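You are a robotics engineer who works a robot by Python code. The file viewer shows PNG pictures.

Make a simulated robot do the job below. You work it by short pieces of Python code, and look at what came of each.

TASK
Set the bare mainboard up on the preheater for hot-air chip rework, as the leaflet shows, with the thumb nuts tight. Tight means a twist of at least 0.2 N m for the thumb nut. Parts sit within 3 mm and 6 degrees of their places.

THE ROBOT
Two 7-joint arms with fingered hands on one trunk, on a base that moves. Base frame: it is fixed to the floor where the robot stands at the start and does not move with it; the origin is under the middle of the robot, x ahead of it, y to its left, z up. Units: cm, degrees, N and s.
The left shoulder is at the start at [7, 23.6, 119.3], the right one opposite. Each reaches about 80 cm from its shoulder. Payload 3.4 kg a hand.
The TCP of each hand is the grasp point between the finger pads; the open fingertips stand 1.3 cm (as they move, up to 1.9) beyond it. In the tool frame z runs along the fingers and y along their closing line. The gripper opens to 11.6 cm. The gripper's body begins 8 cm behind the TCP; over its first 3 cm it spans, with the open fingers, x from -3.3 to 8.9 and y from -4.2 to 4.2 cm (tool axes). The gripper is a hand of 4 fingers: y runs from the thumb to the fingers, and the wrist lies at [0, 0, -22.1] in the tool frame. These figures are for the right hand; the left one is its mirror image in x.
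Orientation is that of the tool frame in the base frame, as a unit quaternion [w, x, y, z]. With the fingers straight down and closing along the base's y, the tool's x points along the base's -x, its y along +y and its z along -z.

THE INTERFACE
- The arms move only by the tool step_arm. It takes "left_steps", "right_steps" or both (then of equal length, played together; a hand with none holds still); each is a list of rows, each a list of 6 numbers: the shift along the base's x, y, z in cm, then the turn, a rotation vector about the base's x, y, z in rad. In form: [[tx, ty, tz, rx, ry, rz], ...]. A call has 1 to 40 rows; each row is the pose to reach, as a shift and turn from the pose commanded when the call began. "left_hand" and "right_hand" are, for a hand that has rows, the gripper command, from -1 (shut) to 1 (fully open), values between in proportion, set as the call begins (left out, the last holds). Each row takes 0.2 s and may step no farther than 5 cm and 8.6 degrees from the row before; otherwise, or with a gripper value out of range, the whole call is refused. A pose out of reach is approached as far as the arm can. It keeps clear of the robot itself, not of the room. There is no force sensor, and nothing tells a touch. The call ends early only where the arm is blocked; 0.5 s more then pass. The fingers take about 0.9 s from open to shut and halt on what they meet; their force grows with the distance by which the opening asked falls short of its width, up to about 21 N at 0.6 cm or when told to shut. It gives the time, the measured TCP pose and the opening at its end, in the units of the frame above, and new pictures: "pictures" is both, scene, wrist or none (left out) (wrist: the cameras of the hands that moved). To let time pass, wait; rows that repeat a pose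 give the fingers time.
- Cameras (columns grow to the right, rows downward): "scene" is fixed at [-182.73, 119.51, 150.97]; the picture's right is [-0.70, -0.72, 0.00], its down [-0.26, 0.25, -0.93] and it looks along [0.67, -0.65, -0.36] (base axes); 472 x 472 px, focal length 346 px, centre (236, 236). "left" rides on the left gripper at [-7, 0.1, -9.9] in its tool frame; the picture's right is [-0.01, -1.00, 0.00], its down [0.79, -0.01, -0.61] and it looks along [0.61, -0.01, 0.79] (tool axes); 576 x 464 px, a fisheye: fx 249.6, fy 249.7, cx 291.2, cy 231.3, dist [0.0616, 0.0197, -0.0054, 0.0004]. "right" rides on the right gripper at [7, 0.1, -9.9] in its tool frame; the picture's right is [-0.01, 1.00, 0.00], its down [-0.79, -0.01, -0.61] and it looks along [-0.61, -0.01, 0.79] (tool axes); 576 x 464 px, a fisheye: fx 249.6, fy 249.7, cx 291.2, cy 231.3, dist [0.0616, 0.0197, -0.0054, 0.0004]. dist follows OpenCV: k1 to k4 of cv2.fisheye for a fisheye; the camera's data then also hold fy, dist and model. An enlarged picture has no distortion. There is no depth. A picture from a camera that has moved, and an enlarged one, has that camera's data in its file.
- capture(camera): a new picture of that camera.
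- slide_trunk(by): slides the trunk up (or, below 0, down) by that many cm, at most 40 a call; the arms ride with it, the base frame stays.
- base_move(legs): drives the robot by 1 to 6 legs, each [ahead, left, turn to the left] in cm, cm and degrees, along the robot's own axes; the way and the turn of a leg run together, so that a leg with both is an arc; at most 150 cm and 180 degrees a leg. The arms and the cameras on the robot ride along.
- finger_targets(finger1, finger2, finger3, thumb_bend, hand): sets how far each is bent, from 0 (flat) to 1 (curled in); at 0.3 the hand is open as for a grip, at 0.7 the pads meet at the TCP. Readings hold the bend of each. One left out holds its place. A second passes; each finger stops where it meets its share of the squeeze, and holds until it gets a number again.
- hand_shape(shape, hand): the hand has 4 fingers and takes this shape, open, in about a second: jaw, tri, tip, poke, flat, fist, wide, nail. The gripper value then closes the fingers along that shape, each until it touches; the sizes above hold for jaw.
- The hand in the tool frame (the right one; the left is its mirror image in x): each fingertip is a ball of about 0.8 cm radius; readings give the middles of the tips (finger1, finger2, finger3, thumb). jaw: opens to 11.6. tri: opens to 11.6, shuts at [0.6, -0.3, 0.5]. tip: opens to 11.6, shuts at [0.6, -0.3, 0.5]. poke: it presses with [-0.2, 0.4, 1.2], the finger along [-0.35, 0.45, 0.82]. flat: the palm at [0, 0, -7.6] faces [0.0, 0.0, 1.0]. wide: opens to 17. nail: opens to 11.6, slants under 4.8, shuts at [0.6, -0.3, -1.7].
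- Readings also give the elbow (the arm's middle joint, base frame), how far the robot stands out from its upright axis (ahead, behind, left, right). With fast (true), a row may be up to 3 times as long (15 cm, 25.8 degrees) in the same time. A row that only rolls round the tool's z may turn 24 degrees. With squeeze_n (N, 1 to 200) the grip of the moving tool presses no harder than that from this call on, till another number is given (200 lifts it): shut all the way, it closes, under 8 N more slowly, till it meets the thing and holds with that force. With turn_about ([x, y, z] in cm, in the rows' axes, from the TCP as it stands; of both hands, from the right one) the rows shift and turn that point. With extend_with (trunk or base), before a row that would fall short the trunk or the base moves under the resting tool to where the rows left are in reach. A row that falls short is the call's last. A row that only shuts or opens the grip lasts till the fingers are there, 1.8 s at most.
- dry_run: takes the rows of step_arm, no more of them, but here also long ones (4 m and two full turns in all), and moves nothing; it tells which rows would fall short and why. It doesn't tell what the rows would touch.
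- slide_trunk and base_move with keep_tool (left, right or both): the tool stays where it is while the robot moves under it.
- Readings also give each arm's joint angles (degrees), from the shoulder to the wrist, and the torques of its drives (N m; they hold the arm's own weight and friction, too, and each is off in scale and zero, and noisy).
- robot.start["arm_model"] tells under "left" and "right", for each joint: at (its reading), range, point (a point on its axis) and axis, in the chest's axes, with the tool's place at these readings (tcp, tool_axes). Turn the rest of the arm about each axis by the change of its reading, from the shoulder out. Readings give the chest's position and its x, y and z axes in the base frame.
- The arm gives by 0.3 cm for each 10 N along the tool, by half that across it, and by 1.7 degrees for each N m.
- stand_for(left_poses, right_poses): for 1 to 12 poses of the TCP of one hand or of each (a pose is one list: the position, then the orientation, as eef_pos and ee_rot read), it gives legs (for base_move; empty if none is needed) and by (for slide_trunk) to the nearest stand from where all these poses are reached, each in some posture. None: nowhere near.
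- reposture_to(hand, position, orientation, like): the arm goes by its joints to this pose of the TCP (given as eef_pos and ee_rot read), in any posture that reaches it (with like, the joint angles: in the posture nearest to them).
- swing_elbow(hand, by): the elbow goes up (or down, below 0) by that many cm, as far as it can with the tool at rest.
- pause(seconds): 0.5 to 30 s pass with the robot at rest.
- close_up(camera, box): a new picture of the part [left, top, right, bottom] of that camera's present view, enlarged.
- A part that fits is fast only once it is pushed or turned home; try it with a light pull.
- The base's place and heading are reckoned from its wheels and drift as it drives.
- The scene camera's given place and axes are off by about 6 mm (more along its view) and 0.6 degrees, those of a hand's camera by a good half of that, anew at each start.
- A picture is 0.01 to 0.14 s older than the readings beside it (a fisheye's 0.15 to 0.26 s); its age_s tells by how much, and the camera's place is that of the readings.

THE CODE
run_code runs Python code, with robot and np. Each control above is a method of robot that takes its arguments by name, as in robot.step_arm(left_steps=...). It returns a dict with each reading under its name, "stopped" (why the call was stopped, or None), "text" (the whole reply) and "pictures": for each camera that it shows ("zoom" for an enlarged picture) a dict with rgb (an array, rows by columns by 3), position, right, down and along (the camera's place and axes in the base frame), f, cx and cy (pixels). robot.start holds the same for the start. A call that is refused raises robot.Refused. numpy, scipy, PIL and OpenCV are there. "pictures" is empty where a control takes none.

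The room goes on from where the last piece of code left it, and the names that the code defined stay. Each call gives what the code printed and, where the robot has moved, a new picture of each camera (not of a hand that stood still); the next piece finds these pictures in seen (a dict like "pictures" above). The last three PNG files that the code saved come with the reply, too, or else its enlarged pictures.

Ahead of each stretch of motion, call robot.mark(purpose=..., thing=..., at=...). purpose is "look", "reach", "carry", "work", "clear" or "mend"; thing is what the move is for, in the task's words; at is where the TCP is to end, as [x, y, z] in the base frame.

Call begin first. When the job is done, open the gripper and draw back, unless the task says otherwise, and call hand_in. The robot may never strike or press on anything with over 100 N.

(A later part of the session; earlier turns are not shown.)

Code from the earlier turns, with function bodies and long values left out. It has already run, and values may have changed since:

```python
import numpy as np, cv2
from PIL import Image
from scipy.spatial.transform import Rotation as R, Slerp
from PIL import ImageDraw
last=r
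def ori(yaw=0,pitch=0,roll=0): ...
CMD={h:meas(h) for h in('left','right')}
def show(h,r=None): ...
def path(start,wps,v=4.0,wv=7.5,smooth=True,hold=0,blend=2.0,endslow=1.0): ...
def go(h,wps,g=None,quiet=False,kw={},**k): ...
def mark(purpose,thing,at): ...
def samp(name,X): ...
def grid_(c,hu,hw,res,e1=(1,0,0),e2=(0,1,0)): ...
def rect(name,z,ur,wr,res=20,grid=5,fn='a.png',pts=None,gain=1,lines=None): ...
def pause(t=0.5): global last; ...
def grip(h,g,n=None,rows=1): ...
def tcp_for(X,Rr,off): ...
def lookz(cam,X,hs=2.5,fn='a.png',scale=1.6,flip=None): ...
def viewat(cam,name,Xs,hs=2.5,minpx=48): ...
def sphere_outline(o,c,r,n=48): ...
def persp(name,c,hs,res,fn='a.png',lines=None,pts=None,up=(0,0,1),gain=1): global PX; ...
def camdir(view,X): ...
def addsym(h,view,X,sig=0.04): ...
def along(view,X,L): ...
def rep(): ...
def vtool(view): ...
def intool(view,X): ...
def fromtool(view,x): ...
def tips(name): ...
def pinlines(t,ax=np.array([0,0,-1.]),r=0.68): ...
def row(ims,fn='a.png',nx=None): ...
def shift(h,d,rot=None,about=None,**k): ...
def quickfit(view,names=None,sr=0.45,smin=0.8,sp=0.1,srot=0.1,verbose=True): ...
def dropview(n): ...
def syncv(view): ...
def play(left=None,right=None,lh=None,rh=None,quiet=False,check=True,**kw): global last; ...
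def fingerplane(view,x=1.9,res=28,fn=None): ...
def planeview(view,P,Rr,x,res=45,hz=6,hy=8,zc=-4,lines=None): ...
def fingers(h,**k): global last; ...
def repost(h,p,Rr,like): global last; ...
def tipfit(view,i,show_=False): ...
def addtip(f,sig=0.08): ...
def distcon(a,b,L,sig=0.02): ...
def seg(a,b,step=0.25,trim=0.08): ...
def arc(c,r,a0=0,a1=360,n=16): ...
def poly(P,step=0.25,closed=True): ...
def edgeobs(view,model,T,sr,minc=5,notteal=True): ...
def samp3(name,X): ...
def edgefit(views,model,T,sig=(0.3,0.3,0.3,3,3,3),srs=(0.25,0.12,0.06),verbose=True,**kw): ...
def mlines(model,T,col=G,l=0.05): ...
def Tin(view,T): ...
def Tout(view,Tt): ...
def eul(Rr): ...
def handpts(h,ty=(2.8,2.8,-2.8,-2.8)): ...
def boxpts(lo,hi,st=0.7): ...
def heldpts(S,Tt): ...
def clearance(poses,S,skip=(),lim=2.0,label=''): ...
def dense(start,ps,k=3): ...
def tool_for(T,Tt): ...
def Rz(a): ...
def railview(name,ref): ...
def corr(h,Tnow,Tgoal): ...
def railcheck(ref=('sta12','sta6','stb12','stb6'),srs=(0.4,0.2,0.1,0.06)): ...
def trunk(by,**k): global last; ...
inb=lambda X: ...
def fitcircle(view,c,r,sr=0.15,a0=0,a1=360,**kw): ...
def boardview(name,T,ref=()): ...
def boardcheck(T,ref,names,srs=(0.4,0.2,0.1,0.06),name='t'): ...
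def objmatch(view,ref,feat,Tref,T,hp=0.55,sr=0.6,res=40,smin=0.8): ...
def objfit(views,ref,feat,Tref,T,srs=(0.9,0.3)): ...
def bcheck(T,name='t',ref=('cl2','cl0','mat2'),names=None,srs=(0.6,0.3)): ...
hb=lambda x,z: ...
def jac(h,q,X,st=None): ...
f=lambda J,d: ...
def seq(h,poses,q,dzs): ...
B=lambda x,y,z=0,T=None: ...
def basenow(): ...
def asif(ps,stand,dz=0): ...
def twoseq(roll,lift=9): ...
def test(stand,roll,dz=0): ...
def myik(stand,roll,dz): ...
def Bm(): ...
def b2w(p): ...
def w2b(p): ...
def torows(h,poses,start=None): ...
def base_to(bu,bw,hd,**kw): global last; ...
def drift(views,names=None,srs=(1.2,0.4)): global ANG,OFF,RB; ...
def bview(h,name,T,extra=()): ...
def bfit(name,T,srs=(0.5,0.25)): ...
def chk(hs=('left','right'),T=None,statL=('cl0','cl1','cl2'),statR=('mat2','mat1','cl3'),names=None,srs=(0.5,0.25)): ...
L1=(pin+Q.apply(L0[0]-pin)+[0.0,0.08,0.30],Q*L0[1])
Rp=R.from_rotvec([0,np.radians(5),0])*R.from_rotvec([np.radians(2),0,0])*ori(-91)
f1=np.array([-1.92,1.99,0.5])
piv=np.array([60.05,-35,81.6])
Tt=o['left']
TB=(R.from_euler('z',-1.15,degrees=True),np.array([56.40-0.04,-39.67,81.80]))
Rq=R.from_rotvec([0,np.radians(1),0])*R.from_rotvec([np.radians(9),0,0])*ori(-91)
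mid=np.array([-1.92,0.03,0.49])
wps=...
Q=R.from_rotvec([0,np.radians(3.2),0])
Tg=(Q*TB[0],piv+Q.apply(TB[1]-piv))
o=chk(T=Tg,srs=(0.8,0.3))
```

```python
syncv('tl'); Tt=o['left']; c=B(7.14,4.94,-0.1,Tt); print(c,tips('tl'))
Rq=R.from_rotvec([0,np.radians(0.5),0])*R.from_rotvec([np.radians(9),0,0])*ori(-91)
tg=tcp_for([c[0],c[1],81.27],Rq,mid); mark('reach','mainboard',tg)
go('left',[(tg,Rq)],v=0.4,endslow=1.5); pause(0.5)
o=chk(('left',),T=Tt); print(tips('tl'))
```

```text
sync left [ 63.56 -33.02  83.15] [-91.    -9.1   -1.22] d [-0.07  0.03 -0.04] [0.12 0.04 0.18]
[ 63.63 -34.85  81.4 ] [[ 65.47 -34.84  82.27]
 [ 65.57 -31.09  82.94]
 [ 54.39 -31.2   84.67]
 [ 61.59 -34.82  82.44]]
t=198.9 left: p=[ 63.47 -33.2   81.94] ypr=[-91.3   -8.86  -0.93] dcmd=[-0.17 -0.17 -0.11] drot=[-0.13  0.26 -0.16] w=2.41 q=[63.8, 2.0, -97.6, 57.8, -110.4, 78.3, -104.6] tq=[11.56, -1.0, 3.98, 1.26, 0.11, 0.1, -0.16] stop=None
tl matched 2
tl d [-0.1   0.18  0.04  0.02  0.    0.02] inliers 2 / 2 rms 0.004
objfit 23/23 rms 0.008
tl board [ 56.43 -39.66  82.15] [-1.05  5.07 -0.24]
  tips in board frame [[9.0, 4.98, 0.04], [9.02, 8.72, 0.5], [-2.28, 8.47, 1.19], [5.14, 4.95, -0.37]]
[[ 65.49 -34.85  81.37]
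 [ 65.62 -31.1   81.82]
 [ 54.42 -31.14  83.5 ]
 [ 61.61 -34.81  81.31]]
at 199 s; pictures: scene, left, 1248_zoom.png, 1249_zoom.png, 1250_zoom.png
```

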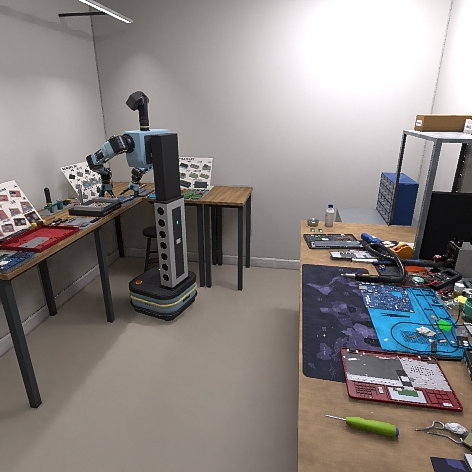

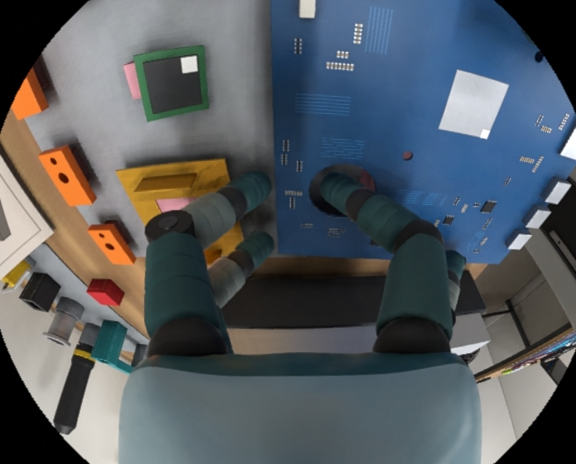

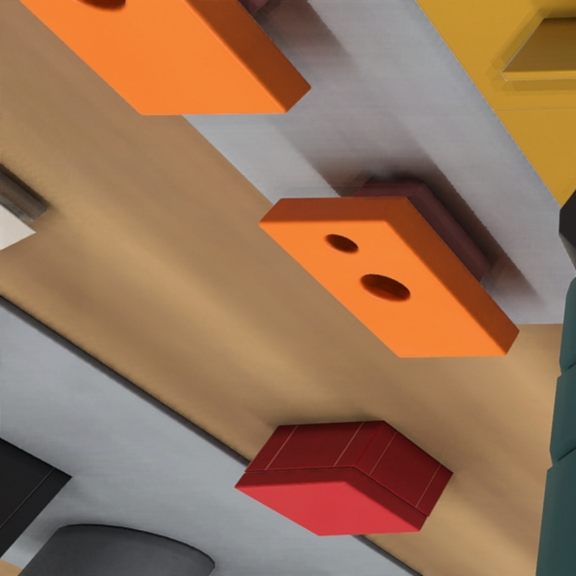

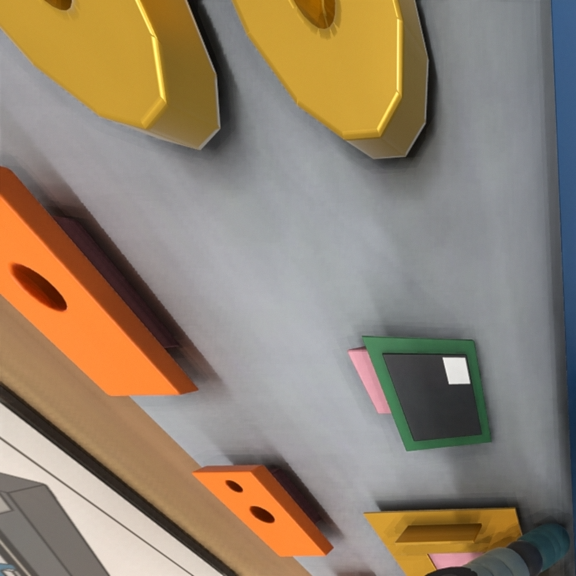

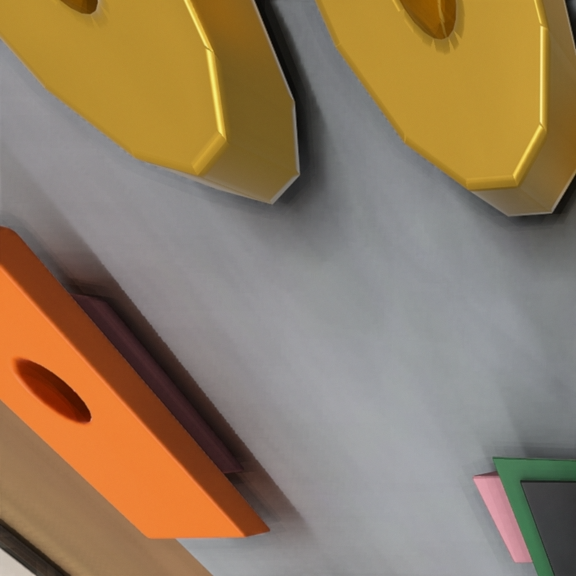

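```python
go('left',[shift('left',[0.04,0,-0.1])],v=0.5)
fingers('left',finger1=0.69,thumb_bend=0.69); pause(0.8); print(last['left_fingertips'],last['left_bend'])
Q=R.from_rotvec([0,np.radians(-2),0]); fe=B(-7.95,-5,0,Tt); Tg=(Q*Tt[0],fe+Q.apply(Tt[1]-fe))
o=chk(T=Tg,srs=(0.8,0.3)); show('left')
row([persp('tl',B(7.14,4.94),(3,3.5),85,fn=None),persp('t',B(-8.5,-6),(3,3.5),85,fn=None)])
```

```text
t=199.9 left: p=[ 63.5  -33.37  81.87] ypr=[-91.3   -8.8   -1.03] dcmd=[-0.18 -0.33 -0.08] drot=[-0.18  0.37 -0.16] w=2.3 q=[63.8, 1.8, -97.6, 57.3, -110.3, 78.2, -104.9] tq=[12.02, -1.06, 3.72, 1.17, 0.1, -0.03, -0.14] stop=None
left [[-1.89, 1.66, 0.66], [1.87, 2.03, 0.53], [1.88, -9.23, -1.05], [-1.92, -0.6, 0.17]] [0.63, 0.61, 0.0, 0.69] 0.88 None
[[-1.89, 1.66, 0.66], [1.89, 1.98, 0.44], [1.88, -9.23, -1.05], [-1.94, -0.68, 0.3]] [0.63, 0.62, 0.0, 0.69]
tl matched 2
tl d [ 0.06  0.08  0.05  0.   -0.01  0.  ] inliers 2 / 2 rms 0.007
objfit 23/23 rms 0.008
tl board [ 57.14 -39.86  82.23] [1.18 1.52 1.21]
  tips in board frame [[8.45, 4.8, -0.89], [8.9, 8.51, -0.17], [-2.33, 8.73, 1.11], [6.1, 4.8, -0.58]]
t matched 5
t d [ 0.05  0.25 -0.06 -0.01 -0.   -0.07] inliers 5 / 5 rms 0.013
objfit 20/20 rms 0.020
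t board [ 57.18 -39.86  82.21] [1.17 1.37 1.32]
  tips in board frame [[-8.35, -6.83, -0.93], [-7.99, -3.06, -0.93], [-0.13, -3.26, 2.92], [-0.2, -7.02, 3.02]]
t=202.0 left: p=[ 63.65 -33.25  82.14] ypr=[-91.11  -8.56  -0.5 ] dcmd=[-0.02 -0.22  0.19] drot=[-0.43 -0.16 -0.04] w=1.01 q=[64.0, 2.1, -97.5, 57.8, -110.5, 78.0, -104.6] tq=[8.38, -0.26, 2.19, 2.0, 0.63, 0.27, -0.12] stop=None
at 202 s; pictures: scene, left, a.png
```

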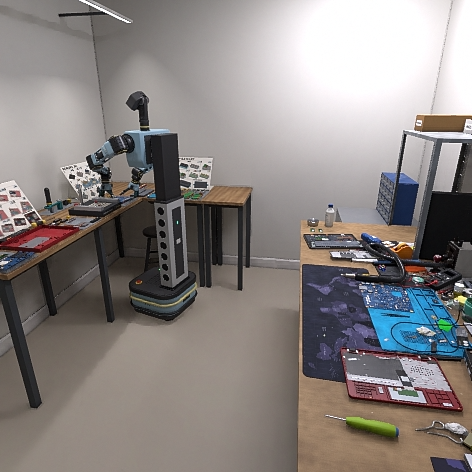

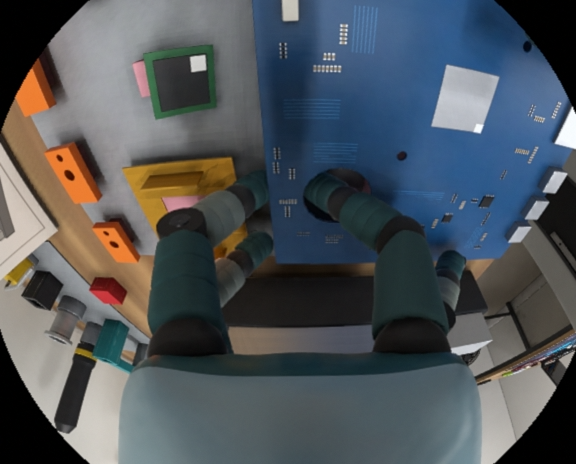

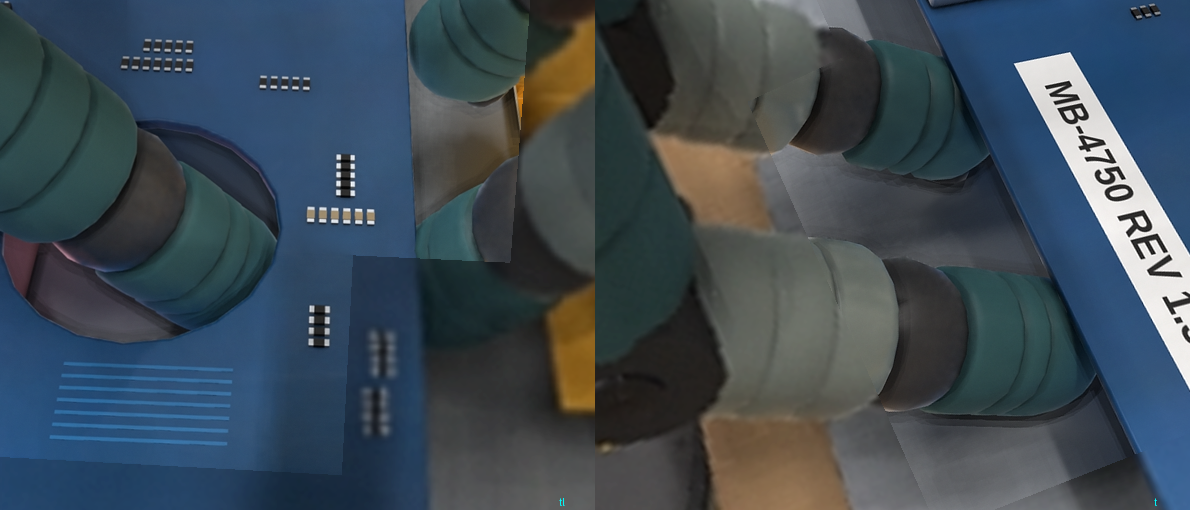

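```python
mark('mend','mainboard',CMD['left'][0]+[-0.8,0,0.3])
PL,QL=CMD['left']; PR,QR=CMD['right']
psL=[(PL+[0.1,0,0.2],QL),(PL+[0.15,0,0.32],QL)]+[(PL+[0.15-0.95*s,0,0.32],QL) for s in(0.1,0.3,0.55,0.8,0.95,1)]
psR=[(PR,QR)]*2+[(PR+[-1.25*s,0,0],QR) for s in(0.1,0.3,0.55,0.8,0.95,1)]
play(left=psL,right=psR); pause(0.5); print(last['left_fingertips'],last['left_bend'])
Tg=(o['left'][0],o['left'][1]+[-1.25,0,0.2])
o=chk(T=Tg,srs=(0.8,0.3))
row([persp('tl',B(7.14,4.94,0,o['left']),(3,3.5),85,fn=None),persp('t',B(-8.5,-6,0,o['left']),(3,3.5),85,fn=None)])
```

```text
t=204.3 left: p=[ 62.86 -33.22  82.27] ypr=[-91.14  -8.86  -0.92] dcmd=[-0.01 -0.19 -0.  ] drot=[-0.13  0.25 -0.01] w=0.72 q=[64.1, 2.9, -97.8, 60.5, -110.6, 78.8, -102.7] tq=[10.86, -0.87, 3.73, 2.01, 0.35, -0.14, -0.16] stop=None
t=204.3 right: p=[ 48.24 -45.15  81.74] ypr=[ 89.21  -0.03 -19.79] dcmd=[ 0.02 -0.19  0.09] drot=[-0.14  0.21  0.01] w=7.28 q=[44.4, 51.3, -95.9, 121.1, -157.8, 64.9, 72.3] tq=[8.01, 1.46, 4.33, 3.27, -0.31, -0.37, -0.11] stop=None
[[-1.84, 1.27, 0.79], [1.89, 1.98, 0.44], [1.88, -9.23, -1.05], [-1.99, -1.2, 0.24]] [0.65, 0.62, 0.0, 0.65]
tl matched 2
tl d [-0.06  0.21  0.09  0.02 -0.    0.02] inliers 2 / 2 rms 0.004
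objfit 19/22 rms 0.014
tl board [ 56.33 -40.02  82.11] [ 4.49 -1.53  0.96]
  tips in board frame [[8.23, 4.65, -1.13], [9.33, 8.2, -0.3], [-1.79, 9.08, 1.6], [5.77, 4.66, -0.51]]
t matched 5
t d [-0.1   0.19  0.05  0.01 -0.02 -0.03] inliers 5 / 5 rms 0.011
objfit 19/19 rms 0.021
t board [ 56.37 -40.04  82.06] [ 4.51 -1.81  1.09]
  tips in board frame [[-9.15, -6.14, -0.31], [-8.57, -2.34, -0.51], [-0.55, -3.03, 3.01], [-0.83, -6.71, 3.1]]
at 205 s; pictures: scene, right, left, a.png
```

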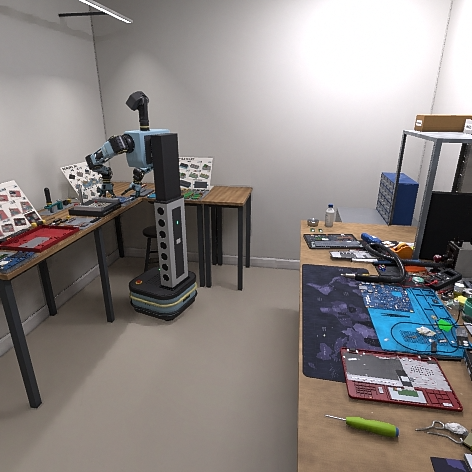

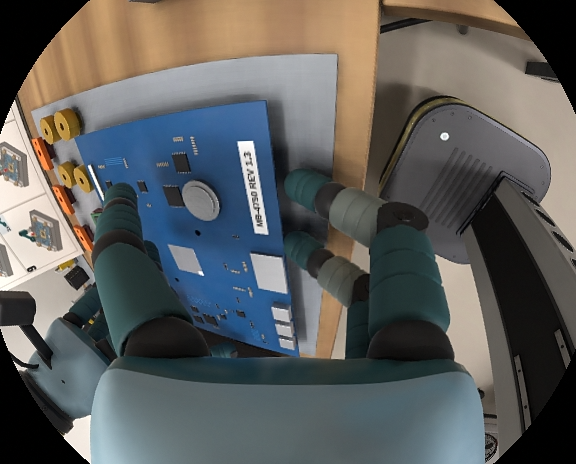

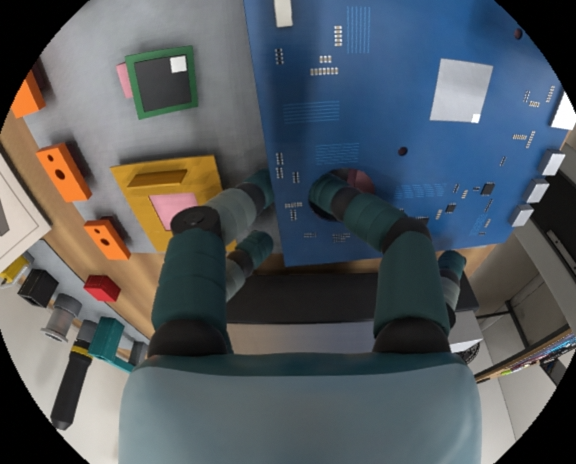

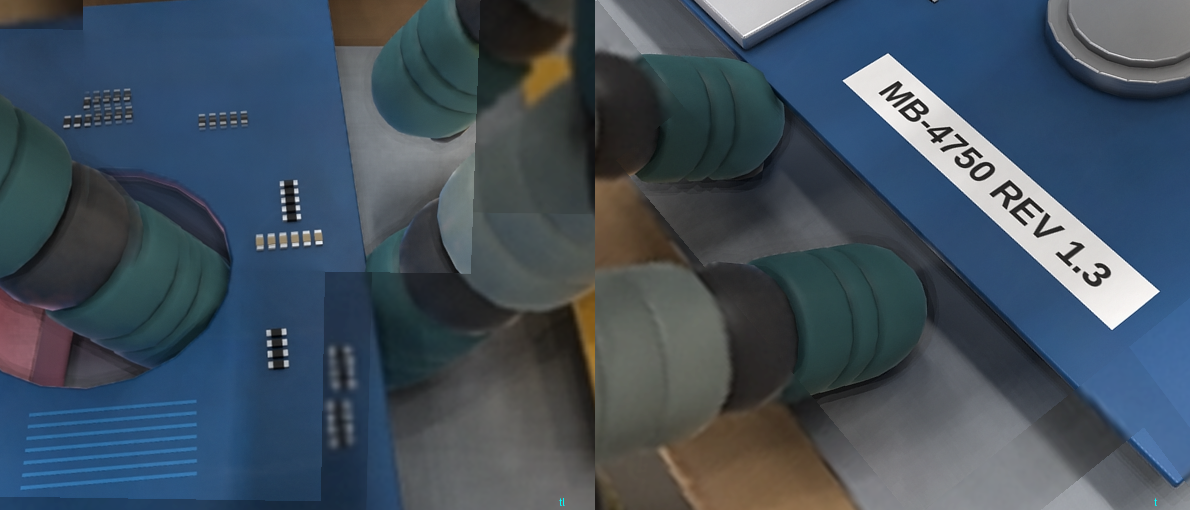

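```python
syncv('t')
RR=ori(94.5,0,-18); tg=CMD['right'][0]+[-1.3,-1.0,0.5]
print(robot.dry_run(right_steps=torows('right',[(tg,RR),(tg+[0,0,-2],RR)]))['text'][:200])
mark('mend','mainboard',tg)
fingers('left',finger1=0.62,thumb_bend=0.62,finger2=0.57)
go('right',[(tg,RR)],v=1.0,wv=3)
fingers('right',finger1=0.84,finger2=0.84); pause(0.5); print(last['right_fingertips'],last['right_bend'],last['left_fingertips'])
Tg=(R.from_euler('z',4.5,degrees=True),np.array([56.35,-40.03,81.8]))
o=chk(T=Tg,srs=(0.8,0.3))
def side(view,x,fn='a.png',c=(0,-1.5),hs=(4,6),res=80):
    P,Rr=vtool(view); C=P+Rr.apply([x,c[0],c[1]])
    a=samp(view,grid_(C,hs[0],hs[1],res,Rr.apply([0,0,-1]),Rr.apply([0,1,0])))
    im=Image.fromarray((255*(a/255.)**(1/1.5)).astype(np.uint8)); d=ImageDraw.Draw(im)
    for y in range(-9,10):
        for z in range(-8,5):
            x_,y_=(hs[1]-y+c[0])*res,(hs[0]+z-c[1])*res; d.line([(x_-3,y_),(x_+3,y_)],fill=(255,0,0)); d.line([(x_,y_-3),(x_,y_+3)],fill=(255,0,0))
            if y==0 or z==0: d.text((x_+4,y_),f'{y},{z}',fill=(255,255,0))
    if fn: im.save(fn)
    return im
side('t',1.9)
```

```text
sync right [ 48.23 -44.93  81.66] [ 89.24   0.06 -19.9 ] d [0.01 0.03 0.01] [-0.05  0.1   0.04]
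every row is in reach
right fingertips at the last pose, as now bent (base frame): [[65.8, -12.2, 79.9], [63.5, -9.2, 79.9], [69.6, -4.0, 83.3], [72.1, -6.9, 83.3]]
left [[-1.87, 1.82, 0.99], [1.94, 2.79, 0.57], [1.88, -9.23, -1.05], [-1.95, -2.02, 0.62]] [0.62, 0.56, 0.0, 0.63] 2.34 None
t=207.9 right: p=[ 46.87 -46.27  82.26] ypr=[ 94.71  -0.06 -18.16] dcmd=[-0.06 -0.35  0.1 ] drot=[-0.05 -0.17  0.21] w=7.42 q=[46.0, 55.7, -96.9, 123.8, -154.7, 62.4, 65.3] tq=[7.8, 3.14, 3.93, 3.48, -0.12, -0.32, -0.17] stop=None
right [[1.88, -1.1, -1.08], [-1.89, -1.04, -1.07], [-1.87, -8.38, -0.51], [1.87, -8.38, -0.5]] [0.82, 0.82, 0.1, 0.1] 5.85 None
[[1.9, -1.22, -1.39], [-1.88, -1.14, -1.4], [-1.87, -8.38, -0.51], [1.87, -8.38, -0.5]] [0.84, 0.84, 0.1, 0.1] [[-1.97, 1.61, 0.93], [1.94, 2.79, 0.57], [1.88, -9.23, -1.05], [-1.9, -2.01, 0.46]]
tl matched 2
tl d [-0.1   0.13  0.06  0.02  0.    0.02] inliers 2 / 2 rms 0.007
objfit 25/25 rms 0.007
tl board [ 56.51 -39.88  81.8 ] [ 7.09  0.04 -0.12]
  tips in board frame [[8.73, 3.95, -0.6], [10.43, 7.55, 0.35], [-1.5, 8.92, 2.06], [5.15, 4.45, -0.08]]
t matched 6
t d [ 0.05  0.06  0.04 -0.02 -0.02  0.  ] inliers 6 / 6 rms 0.009
objfit 19/19 rms 0.021
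t board [ 56.52 -39.88  81.78] [ 7.09 -0.1   0.08]
  tips in board frame [[-9.63, -6.78, 2.16], [-9.55, -3.0, 2.14], [-2.4, -3.31, 3.55], [-2.56, -7.05, 3.55]]
at 210 s; pictures: scene, right, left, a.png
```

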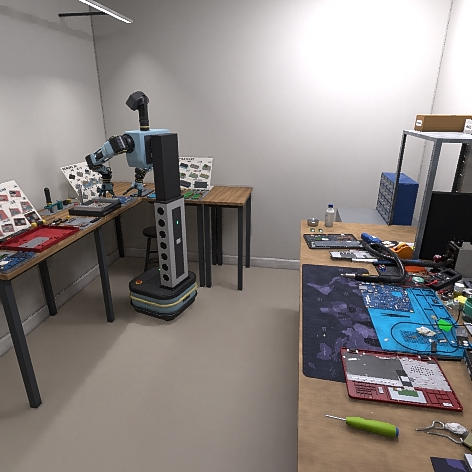

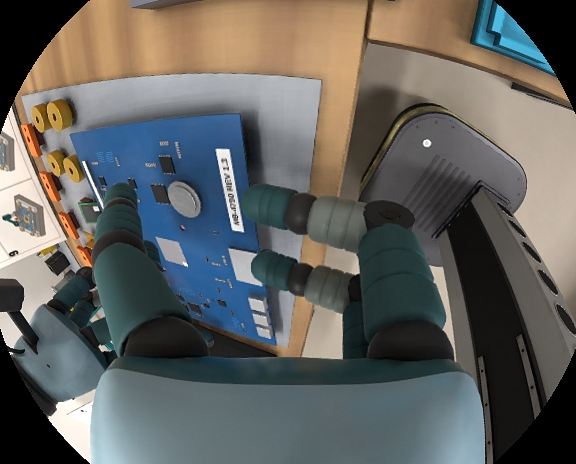

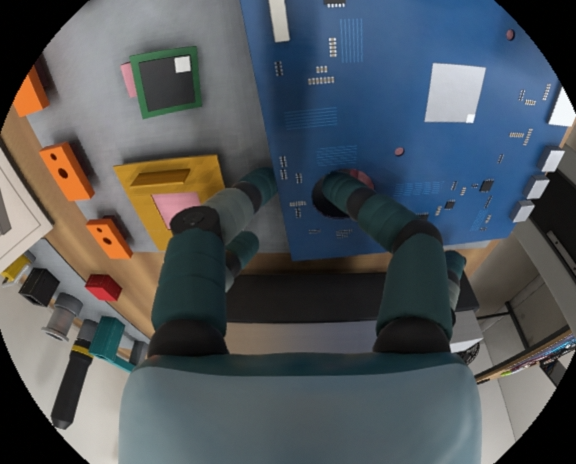

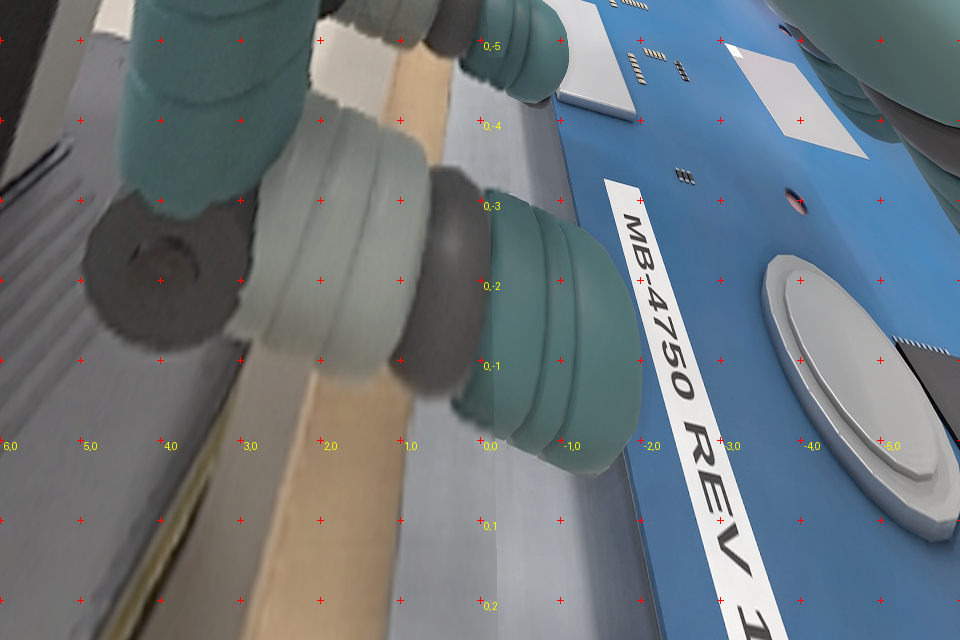

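```python
syncv('tl'); TB=o['left']; print(tips('tl'),B(4.76,4.94))
rect('tl',81.63,(58,67),(-38,-30),90,grid=1,fn='b.png')
tg=shift('left',[0.42,-1.25,0.22]); mark('mend','mainboard',tg[0])
go('left',[shift('left',[0.12,-0.05,0.2]),tg],v=0.35,blend=0.1,kw=dict(squeeze_n=10)); pause(0.5); print(last['left_fingertips'],last['left_bend'])
Tg=(R.from_euler('z',2.5,degrees=True),np.array([56.6,-40.3,81.8]))
o=chk(T=Tg,srs=(0.9,0.3)); TB=o['left']; print(B(4.76,4.94))
rect('tl',81.63,(58,67),(-39,-31),90,grid=1,fn='a.png')
```

```text
sync left [ 63.11 -33.05  82.43] [-91.01  -8.75  -0.61] d [ 0.24 -0.02  0.15] [-0.24 -0.05  0.08]
[[ 64.68 -34.88  81.19]
 [ 65.93 -31.09  82.13]
 [ 53.93 -31.21  83.85]
 [ 61.07 -34.83  81.71]] [ 60.62 -34.39  81.79]
t=211.6 left: p=[ 63.16 -34.45  82.33] ypr=[-91.29  -9.01  -0.88] dcmd=[-0.38 -0.15 -0.32] drot=[ 0.27  0.27 -0.25] w=2.45 q=[64.1, -0.5, -97.4, 55.6, -109.9, 78.8, -104.6] tq=[12.78, -0.42, 3.88, 1.53, -0.04, 0.11, -0.1] stop=None
[[-1.91, 1.9, 0.64], [1.94, 2.79, 0.57], [1.88, -9.23, -1.05], [-1.91, -2.01, 0.47]] [0.62, 0.56, 0.0, 0.62]
tl matched 2
tl d [ 0.01  0.17  0.03  0.01 -0.    0.01] inliers 2 / 2 rms 0.010
objfit 24/24 rms 0.007
tl board [ 56.47 -40.46  81.82] [ 3.16 -0.06 -0.13]
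  tips in board frame [[8.83, 3.88, -0.33], [10.0, 7.59, 0.33], [-1.98, 8.16, 2.11], [4.93, 4.14, -0.1]]
t matched 5
t d [ 0.05  0.05  0.04 -0.01 -0.02  0.  ] inliers 5 / 5 rms 0.009
objfit 18/18 rms 0.023
t board [ 56.54 -40.4   81.78] [ 3.07 -0.09  0.08]
  tips in board frame [[-9.12, -6.94, 2.16], [-9.31, -3.17, 2.13], [-2.15, -2.97, 3.54], [-2.06, -6.75, 3.55]]
[ 60.95 -35.26  81.81]
at 212 s; pictures: scene, left, b.png, a.png
```

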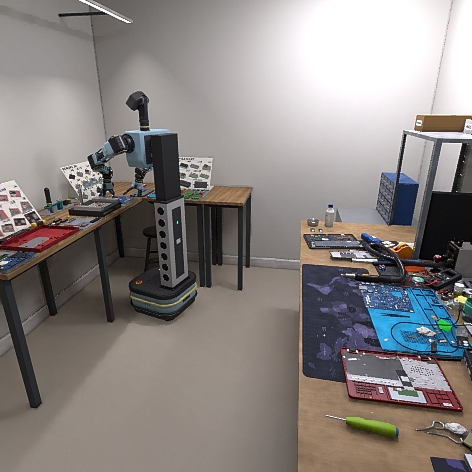

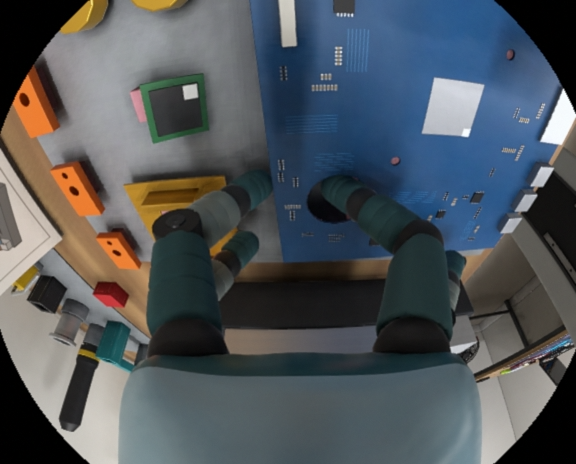

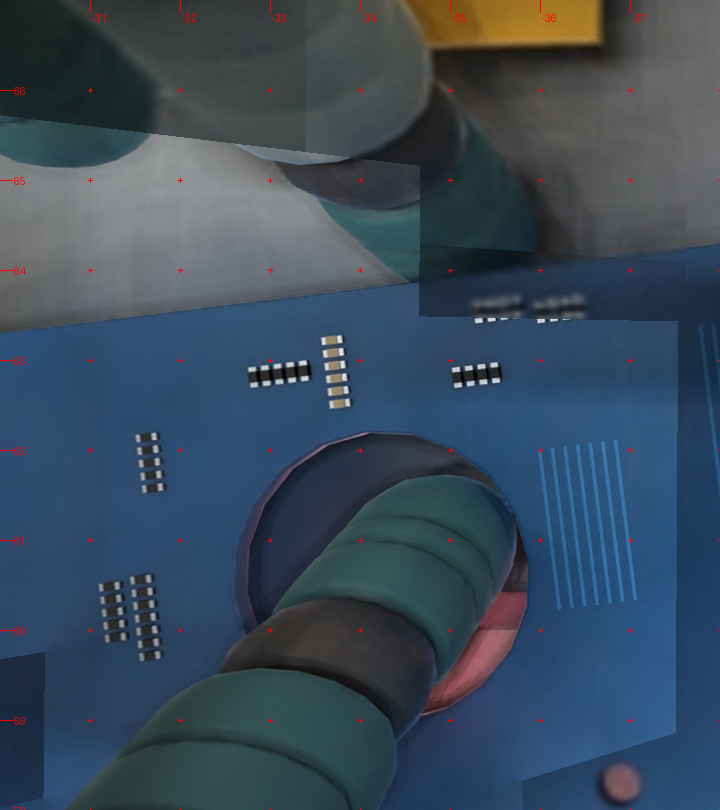

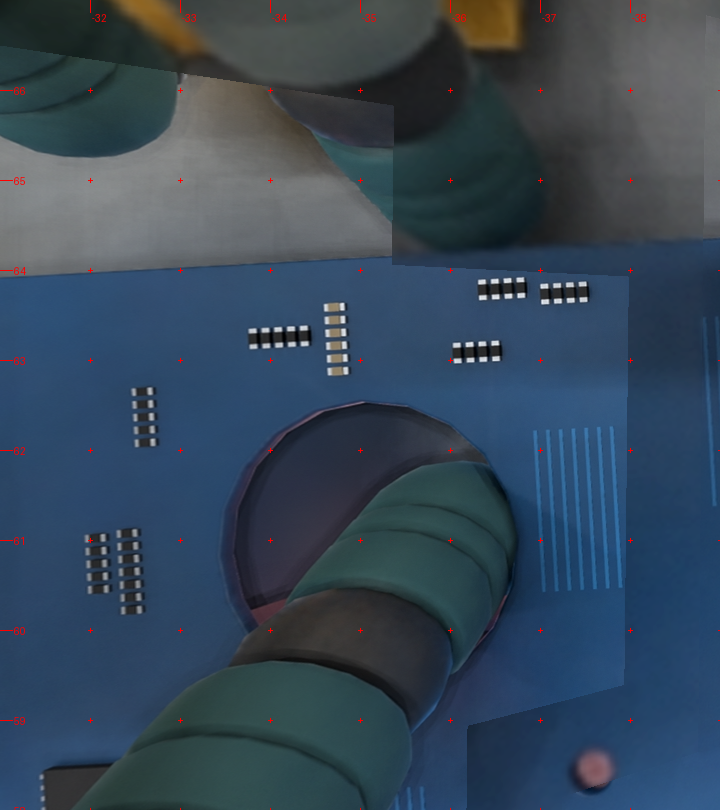

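```python
syncv('tl'); syncv('t'); yb=3.1
TB=(R.from_euler('z',yb,degrees=True),np.array([56.49,-40.44,81.81]))
fingers('right',finger3=0.0,thumb_bend=0.0)
Rp=R.from_rotvec([0,np.radians(5),0])*R.from_rotvec([np.radians(9),0,0])*ori(-90+yb); f1=np.array([-1.91,1.93,0.55])
wl=[(tcp_for(B(8.95,4.3,0.5),CMD['left'][1],f1),CMD['left'][1]),(tcp_for(B(8.9,4.8,1.3),Rp,f1),Rp),(tcp_for(B(7.6,4.94,1.35),Rp,f1),Rp),(tcp_for(B(7.6,4.94,0.56),Rp,f1),Rp)]
RR=ori(90+yb,0,-18); offR=np.array([0,-1.18,-1.4])
wr=[(tcp_for(B(-9.1,-5.4,1.0),RR,offR),RR),(tcp_for(B(-9.1,-5.4,-0.52),RR,offR),RR)]
mark('mend','mainboard',wl[-1][0])
play(left=path(CMD['left'],wl,v=0.6,wv=2,blend=0.4,endslow=2),right=path(CMD['right'],wr,v=0.5,wv=2,endslow=2)); pause(0.5)
Q=R.from_rotvec([0,np.radians(5),0]); Tg=(Q*TB[0],piv+Q.apply(TB[1]-piv))
o=chk(T=Tg,srs=(0.8,0.3)); print(tips('t'),last['right_bend'])
row([persp('tl',B(7.14,4.94),(3,3.5),85,fn=None),persp('t',B(-8.5,-6),(3,3.5),85,fn=None)])
```

```text
sync left [ 63.22 -34.28  82.45] [-91.19  -9.    -0.83] d [-0.31  0.02 -0.2 ] [ 0.25  0.21 -0.15]
sync right [ 46.92 -45.99  82.21] [ 94.69  -0.05 -18.26] d [-0.02 -0.07  0.06] [-0.03 -0.26  0.19]
right [[1.9, -1.22, -1.39], [-1.88, -1.14, -1.4], [-1.92, -9.23, -1.05], [1.78, -9.11, -1.13]] [0.84, 0.84, 0.0, 0.12] 6.39 None
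t=215.6 left: p=[ 61.78 -33.55  83.42] ypr=[-87.63  -8.97  -4.65] dcmd=[-0.08 -0.15  0.05] drot=[-0.25  0.08  0.05] w=2.42 q=[64.3, 2.3, -95.7, 59.4, -106.9, 81.5, -101.2] tq=[11.51, -0.91, 3.85, 1.35, 0.04, -0.05, -0.14] stop=None
t=215.6 right: p=[ 46.86 -46.56  79.59] ypr=[ 93.3   -0.09 -17.65] dcmd=[-0.14 -0.2  -0.  ] drot=[-0.11  0.34  0.2 ] w=6.39 q=[43.6, 53.5, -97.1, 118.7, -156.4, 59.8, 66.5] tq=[7.73, 2.88, 3.81, 3.28, -0.21, -0.21, -0.11] stop=None
tl matched 2
tl d [ 0.01  0.13  0.16  0.02 -0.02  0.01] inliers 2 / 2 rms 0.005
objfit 19/19 rms 0.007
tl board [ 56.52 -40.38  82.09] [3.03 4.56 0.05]
  tips in board frame [[7.6, 4.91, 0.95], [8.47, 8.68, 1.51], [-3.56, 8.38, 3.08], [3.66, 4.87, 0.99]]
t matched 6
t d [ 0.02  0.1   0.   -0.02  0.   -0.07] inliers 6 / 6 rms 0.010
objfit 6/6 rms 0.025
t board [ 56.53 -40.43  82.09] [3.09 4.17 0.21]
  tips in board frame [[-9.02, -7.2, -1.4], [-9.11, -3.42, -1.43], [-1.48, -3.34, 1.27], [-1.6, -7.04, 1.31]]
[[ 47.84 -48.11  81.33]
 [ 47.54 -44.34  81.32]
 [ 55.33 -43.85  83.46]
 [ 55.41 -47.55  83.5 ]] [0.84, 0.84, 0.0, 0.12]
at 216 s; pictures: scene, right, left, a.png
```

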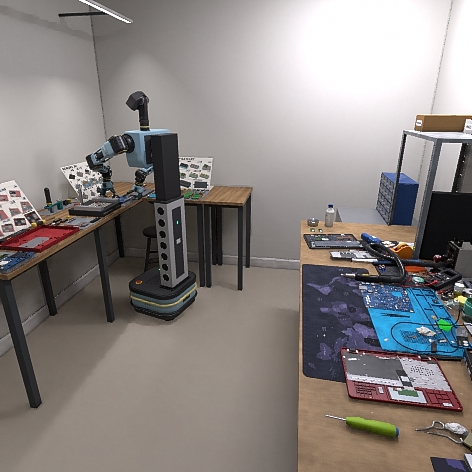

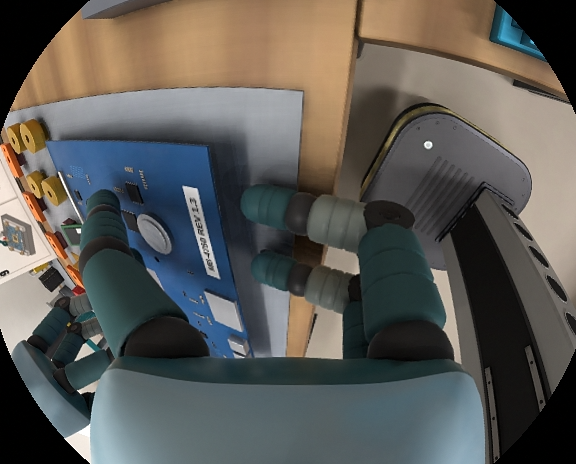

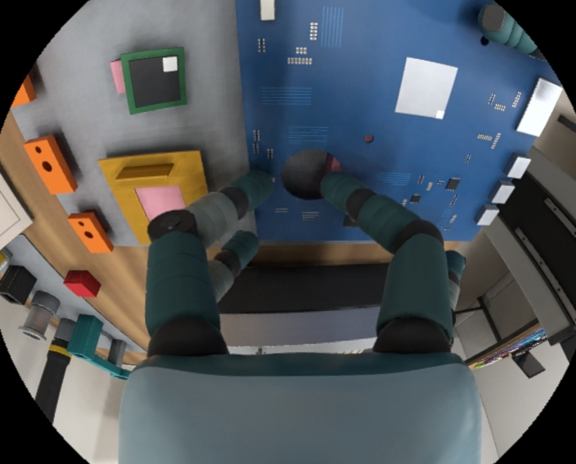

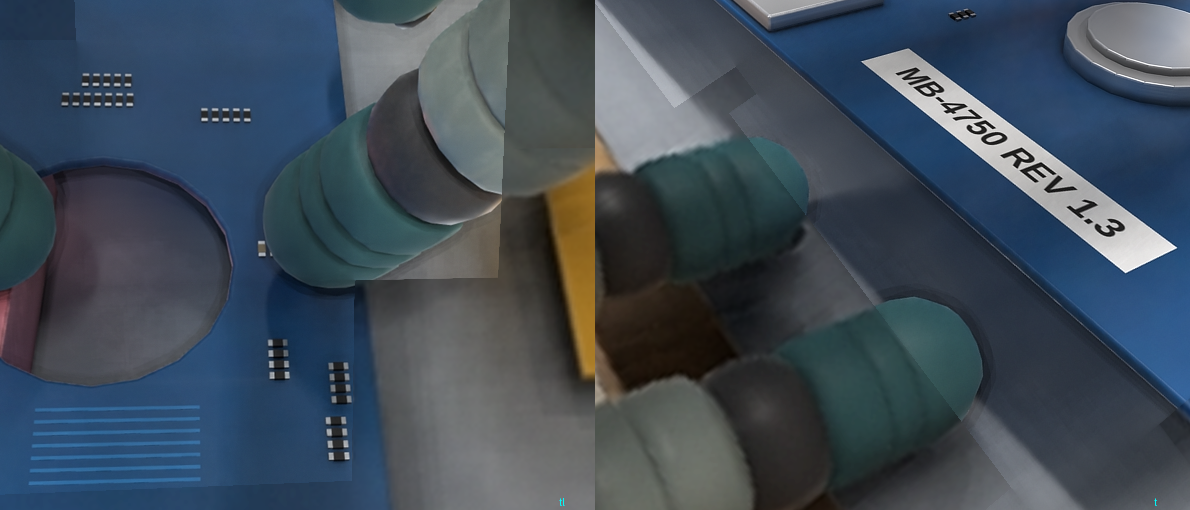

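```python
syncv('tl'); Tt=o['left']; Q=R.from_rotvec([0,np.radians(-4.56),0]); Tf=(R.from_euler('z',3.03,degrees=True),piv+Q.apply(Tt[1]-piv)); print(Tf[1]); TB=Tf
mark('reach','mainboard',CMD['right'][0]+[2.1,0,-0.06])
go('right',[shift('right',[2.1,0.05,-0.06])],v=0.6)
Rq=R.from_rotvec([0,np.radians(0.5),0])*R.from_rotvec([np.radians(9),0,0])*ori(-90+3.0); mid=np.array([-1.91,-0.04,0.52])
wps=[(CMD['left'][0]+[0,0,0.5],CMD['left'][1]),(tcp_for(B(7.25,4.94,1.3),Rq,mid),Rq),(tcp_for(B(7.25,4.94,-0.36),Rq,mid),Rq)]
go('left',wps,v=0.5,wv=2.5,blend=0.3,endslow=1.5); pause(0.5)
Q=R.from_rotvec([0,np.radians(2.6),0]); Tg=(Q*TB[0],piv+Q.apply(TB[1]-piv))
o=chk(T=Tg,srs=(0.8,0.3)); print(tips('tl'),last['left_fingertips'])
row([persp('tl',B(7.14,4.94),(3,3.5),85,fn=None),persp('t',B(-8.5,-6),(3,3.5),85,fn=None)])
```

```text
sync left [ 61.95 -33.41  83.4 ] [-87.74  -9.07  -4.54] d [ 0.09 -0.    0.03] [-0.15 -0.03 -0.09]
[ 56.49 -40.38  81.81]
t=218.0 right: p=[ 49.02 -46.44  79.51] ypr=[ 93.3   -0.09 -17.65] dcmd=[-0.08 -0.13 -0.02] drot=[-0.11  0.34  0.2 ] w=6.39 q=[44.9, 51.0, -95.9, 115.1, -153.2, 59.3, 64.2] tq=[7.81, 2.22, 4.12, 2.91, -0.26, -0.22, -0.15] stop=None
t=220.6 left: p=[ 63.36 -33.46  82.15] ypr=[-86.85  -9.29  -0.01] dcmd=[-0.06 -0.2  -0.11] drot=[ 0.28 -0.    0.18] w=2.42 q=[64.1, 1.6, -97.8, 57.9, -110.4, 78.7, -99.8] tq=[12.66, -0.15, 4.08, 1.39, -0.05, 0.14, -0.1] stop=None
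tl matched 2
tl d [-0.05  0.11  0.04  0.01  0.    0.01] inliers 2 / 2 rms 0.003
objfit 23/23 rms 0.008
tl board [ 56.52 -40.41  82.  ] [ 3.11  2.55 -0.02]
  tips in board frame [[9.23, 5.03, -0.04], [10.09, 8.79, 0.48], [-1.99, 8.48, 1.54], [5.32, 4.98, -0.25]]
t matched 5
t d [-0.06  0.13  0.01  0.01  0.01 -0.06] inliers 5 / 5 rms 0.009
objfit 12/13 rms 0.022
t board [ 56.53 -40.4   81.92] [3.18 2.47 0.13]
  tips in board frame [[-6.83, -7.37, -1.06], [-6.9, -3.61, -1.05], [0.67, -3.51, 1.41], [0.5, -7.35, 1.42]]
[[ 65.45 -34.89  81.54]
 [ 66.13 -31.08  82.03]
 [ 54.15 -32.04  83.62]
 [ 61.54 -35.15  81.51]] [[-1.85, 1.91, 0.44], [1.94, 2.79, 0.57], [1.88, -9.23, -1.05], [-1.91, -2.01, 0.47]]
at 221 s; pictures: scene, right, left, a.png
```

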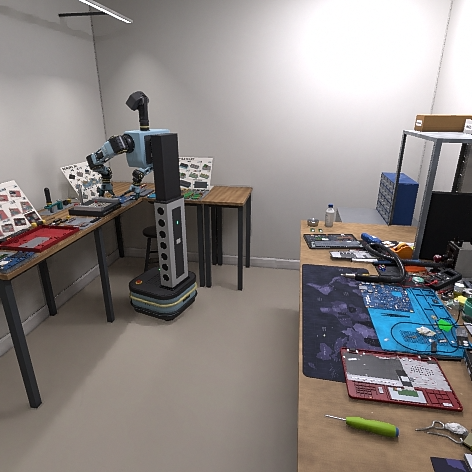

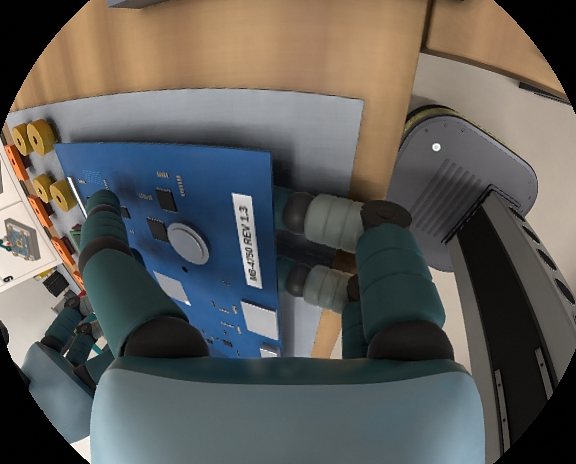

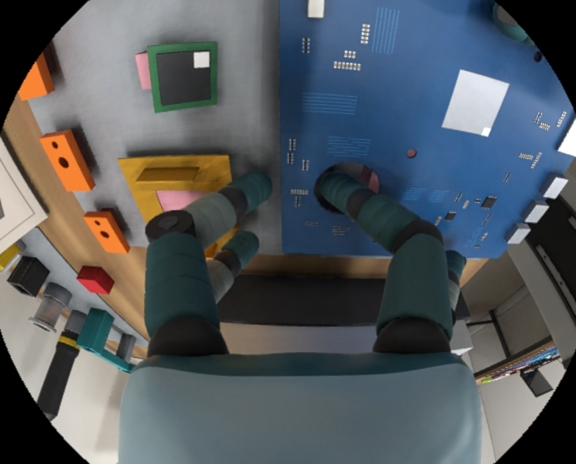

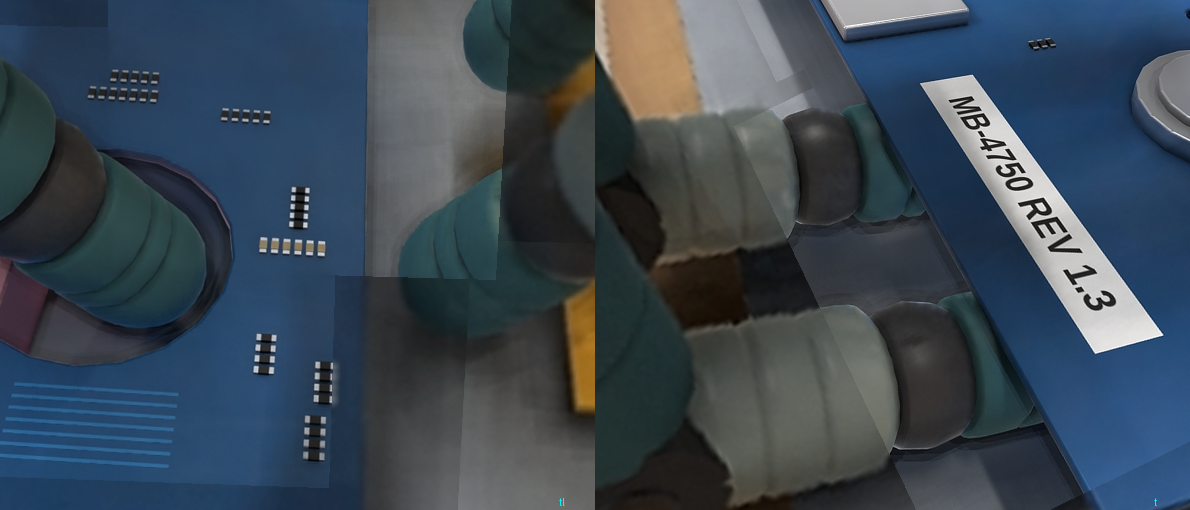

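```python
go('left',[shift('left',[-0.03,-0.03,-0.17])],v=0.5)
fingers('left',finger1=0.682,thumb_bend=0.668); pause(0.8); print(last['left_fingertips'],last['left_bend'])
Tt=o['left']; Q=R.from_rotvec([0,np.radians(-1.5),0]); fe=B(-7.95,-5,0,Tt); Tg=(Q*Tt[0],fe+Q.apply(Tt[1]-fe))
o=chk(T=Tg,srs=(0.8,0.3)); show('left'); print(tips('tl'))
row([persp('tl',B(7.14,4.94),(3,3.5),85,fn=None),persp('t',B(-8.5,-6),(3,3.5),85,fn=None)])
```

```text
t=221.8 left: p=[ 63.32 -33.46  81.88] ypr=[-86.96  -9.29  -0.02] dcmd=[-0.07 -0.17 -0.21] drot=[0.27 0.   0.08] w=2.42 q=[63.9, 1.4, -97.9, 57.5, -110.5, 78.5, -99.9] tq=[12.11, -0.35, 3.82, 1.46, -0.09, 0.06, -0.06] stop=None
left [[-1.91, 1.46, 0.6], [1.94, 2.79, 0.57], [1.88, -9.23, -1.05], [-1.77, -1.41, 0.54]] [0.64, 0.56, 0.0, 0.66] 1.43 None
[[-1.91, 1.46, 0.6], [1.94, 2.79, 0.57], [1.88, -9.23, -1.05], [-1.96, -1.39, 0.57]] [0.65, 0.56, 0.0, 0.66]
tl matched 1
tl d [ 0.02  0.18  0.12  0.02 -0.01  0.02] inliers 1 / 1 rms 0.007
objfit 24/24 rms 0.008
tl board [ 56.8  -40.38  81.95] [3.32 2.37 0.3 ]
  tips in board frame [[8.63, 4.96, -0.42], [9.94, 8.76, 0.26], [-2.14, 8.5, 1.32], [5.78, 4.92, -0.52]]
t matched 5
t d [-0.09  0.13  0.02  0.02  0.01 -0.06] inliers 5 / 5 rms 0.011
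objfit 13/13 rms 0.024
t board [ 56.76 -40.4   81.95] [3.39 2.11 0.53]
  tips in board frame [[-7.24, -7.26, -0.99], [-7.25, -3.49, -0.91], [0.43, -3.49, 1.4], [0.35, -7.2, 1.44]]
t=224.0 left: p=[ 63.27 -33.45  82.03] ypr=[-86.84  -9.24   0.14] dcmd=[-0.12 -0.16 -0.06] drot=[ 0.23 -0.16  0.17] w=1.43 q=[64.0, 1.5, -97.9, 57.9, -110.6, 78.4, -99.6] tq=[10.56, -0.81, 3.16, 1.58, 0.3, 0.17, -0.13] stop=None
[[ 65.1  -34.93  81.2 ]
 [ 66.22 -31.06  81.84]
 [ 54.23 -32.03  83.4 ]
 [ 62.25 -35.13  81.21]]
at 224 s; pictures: scene, left, a.png
```

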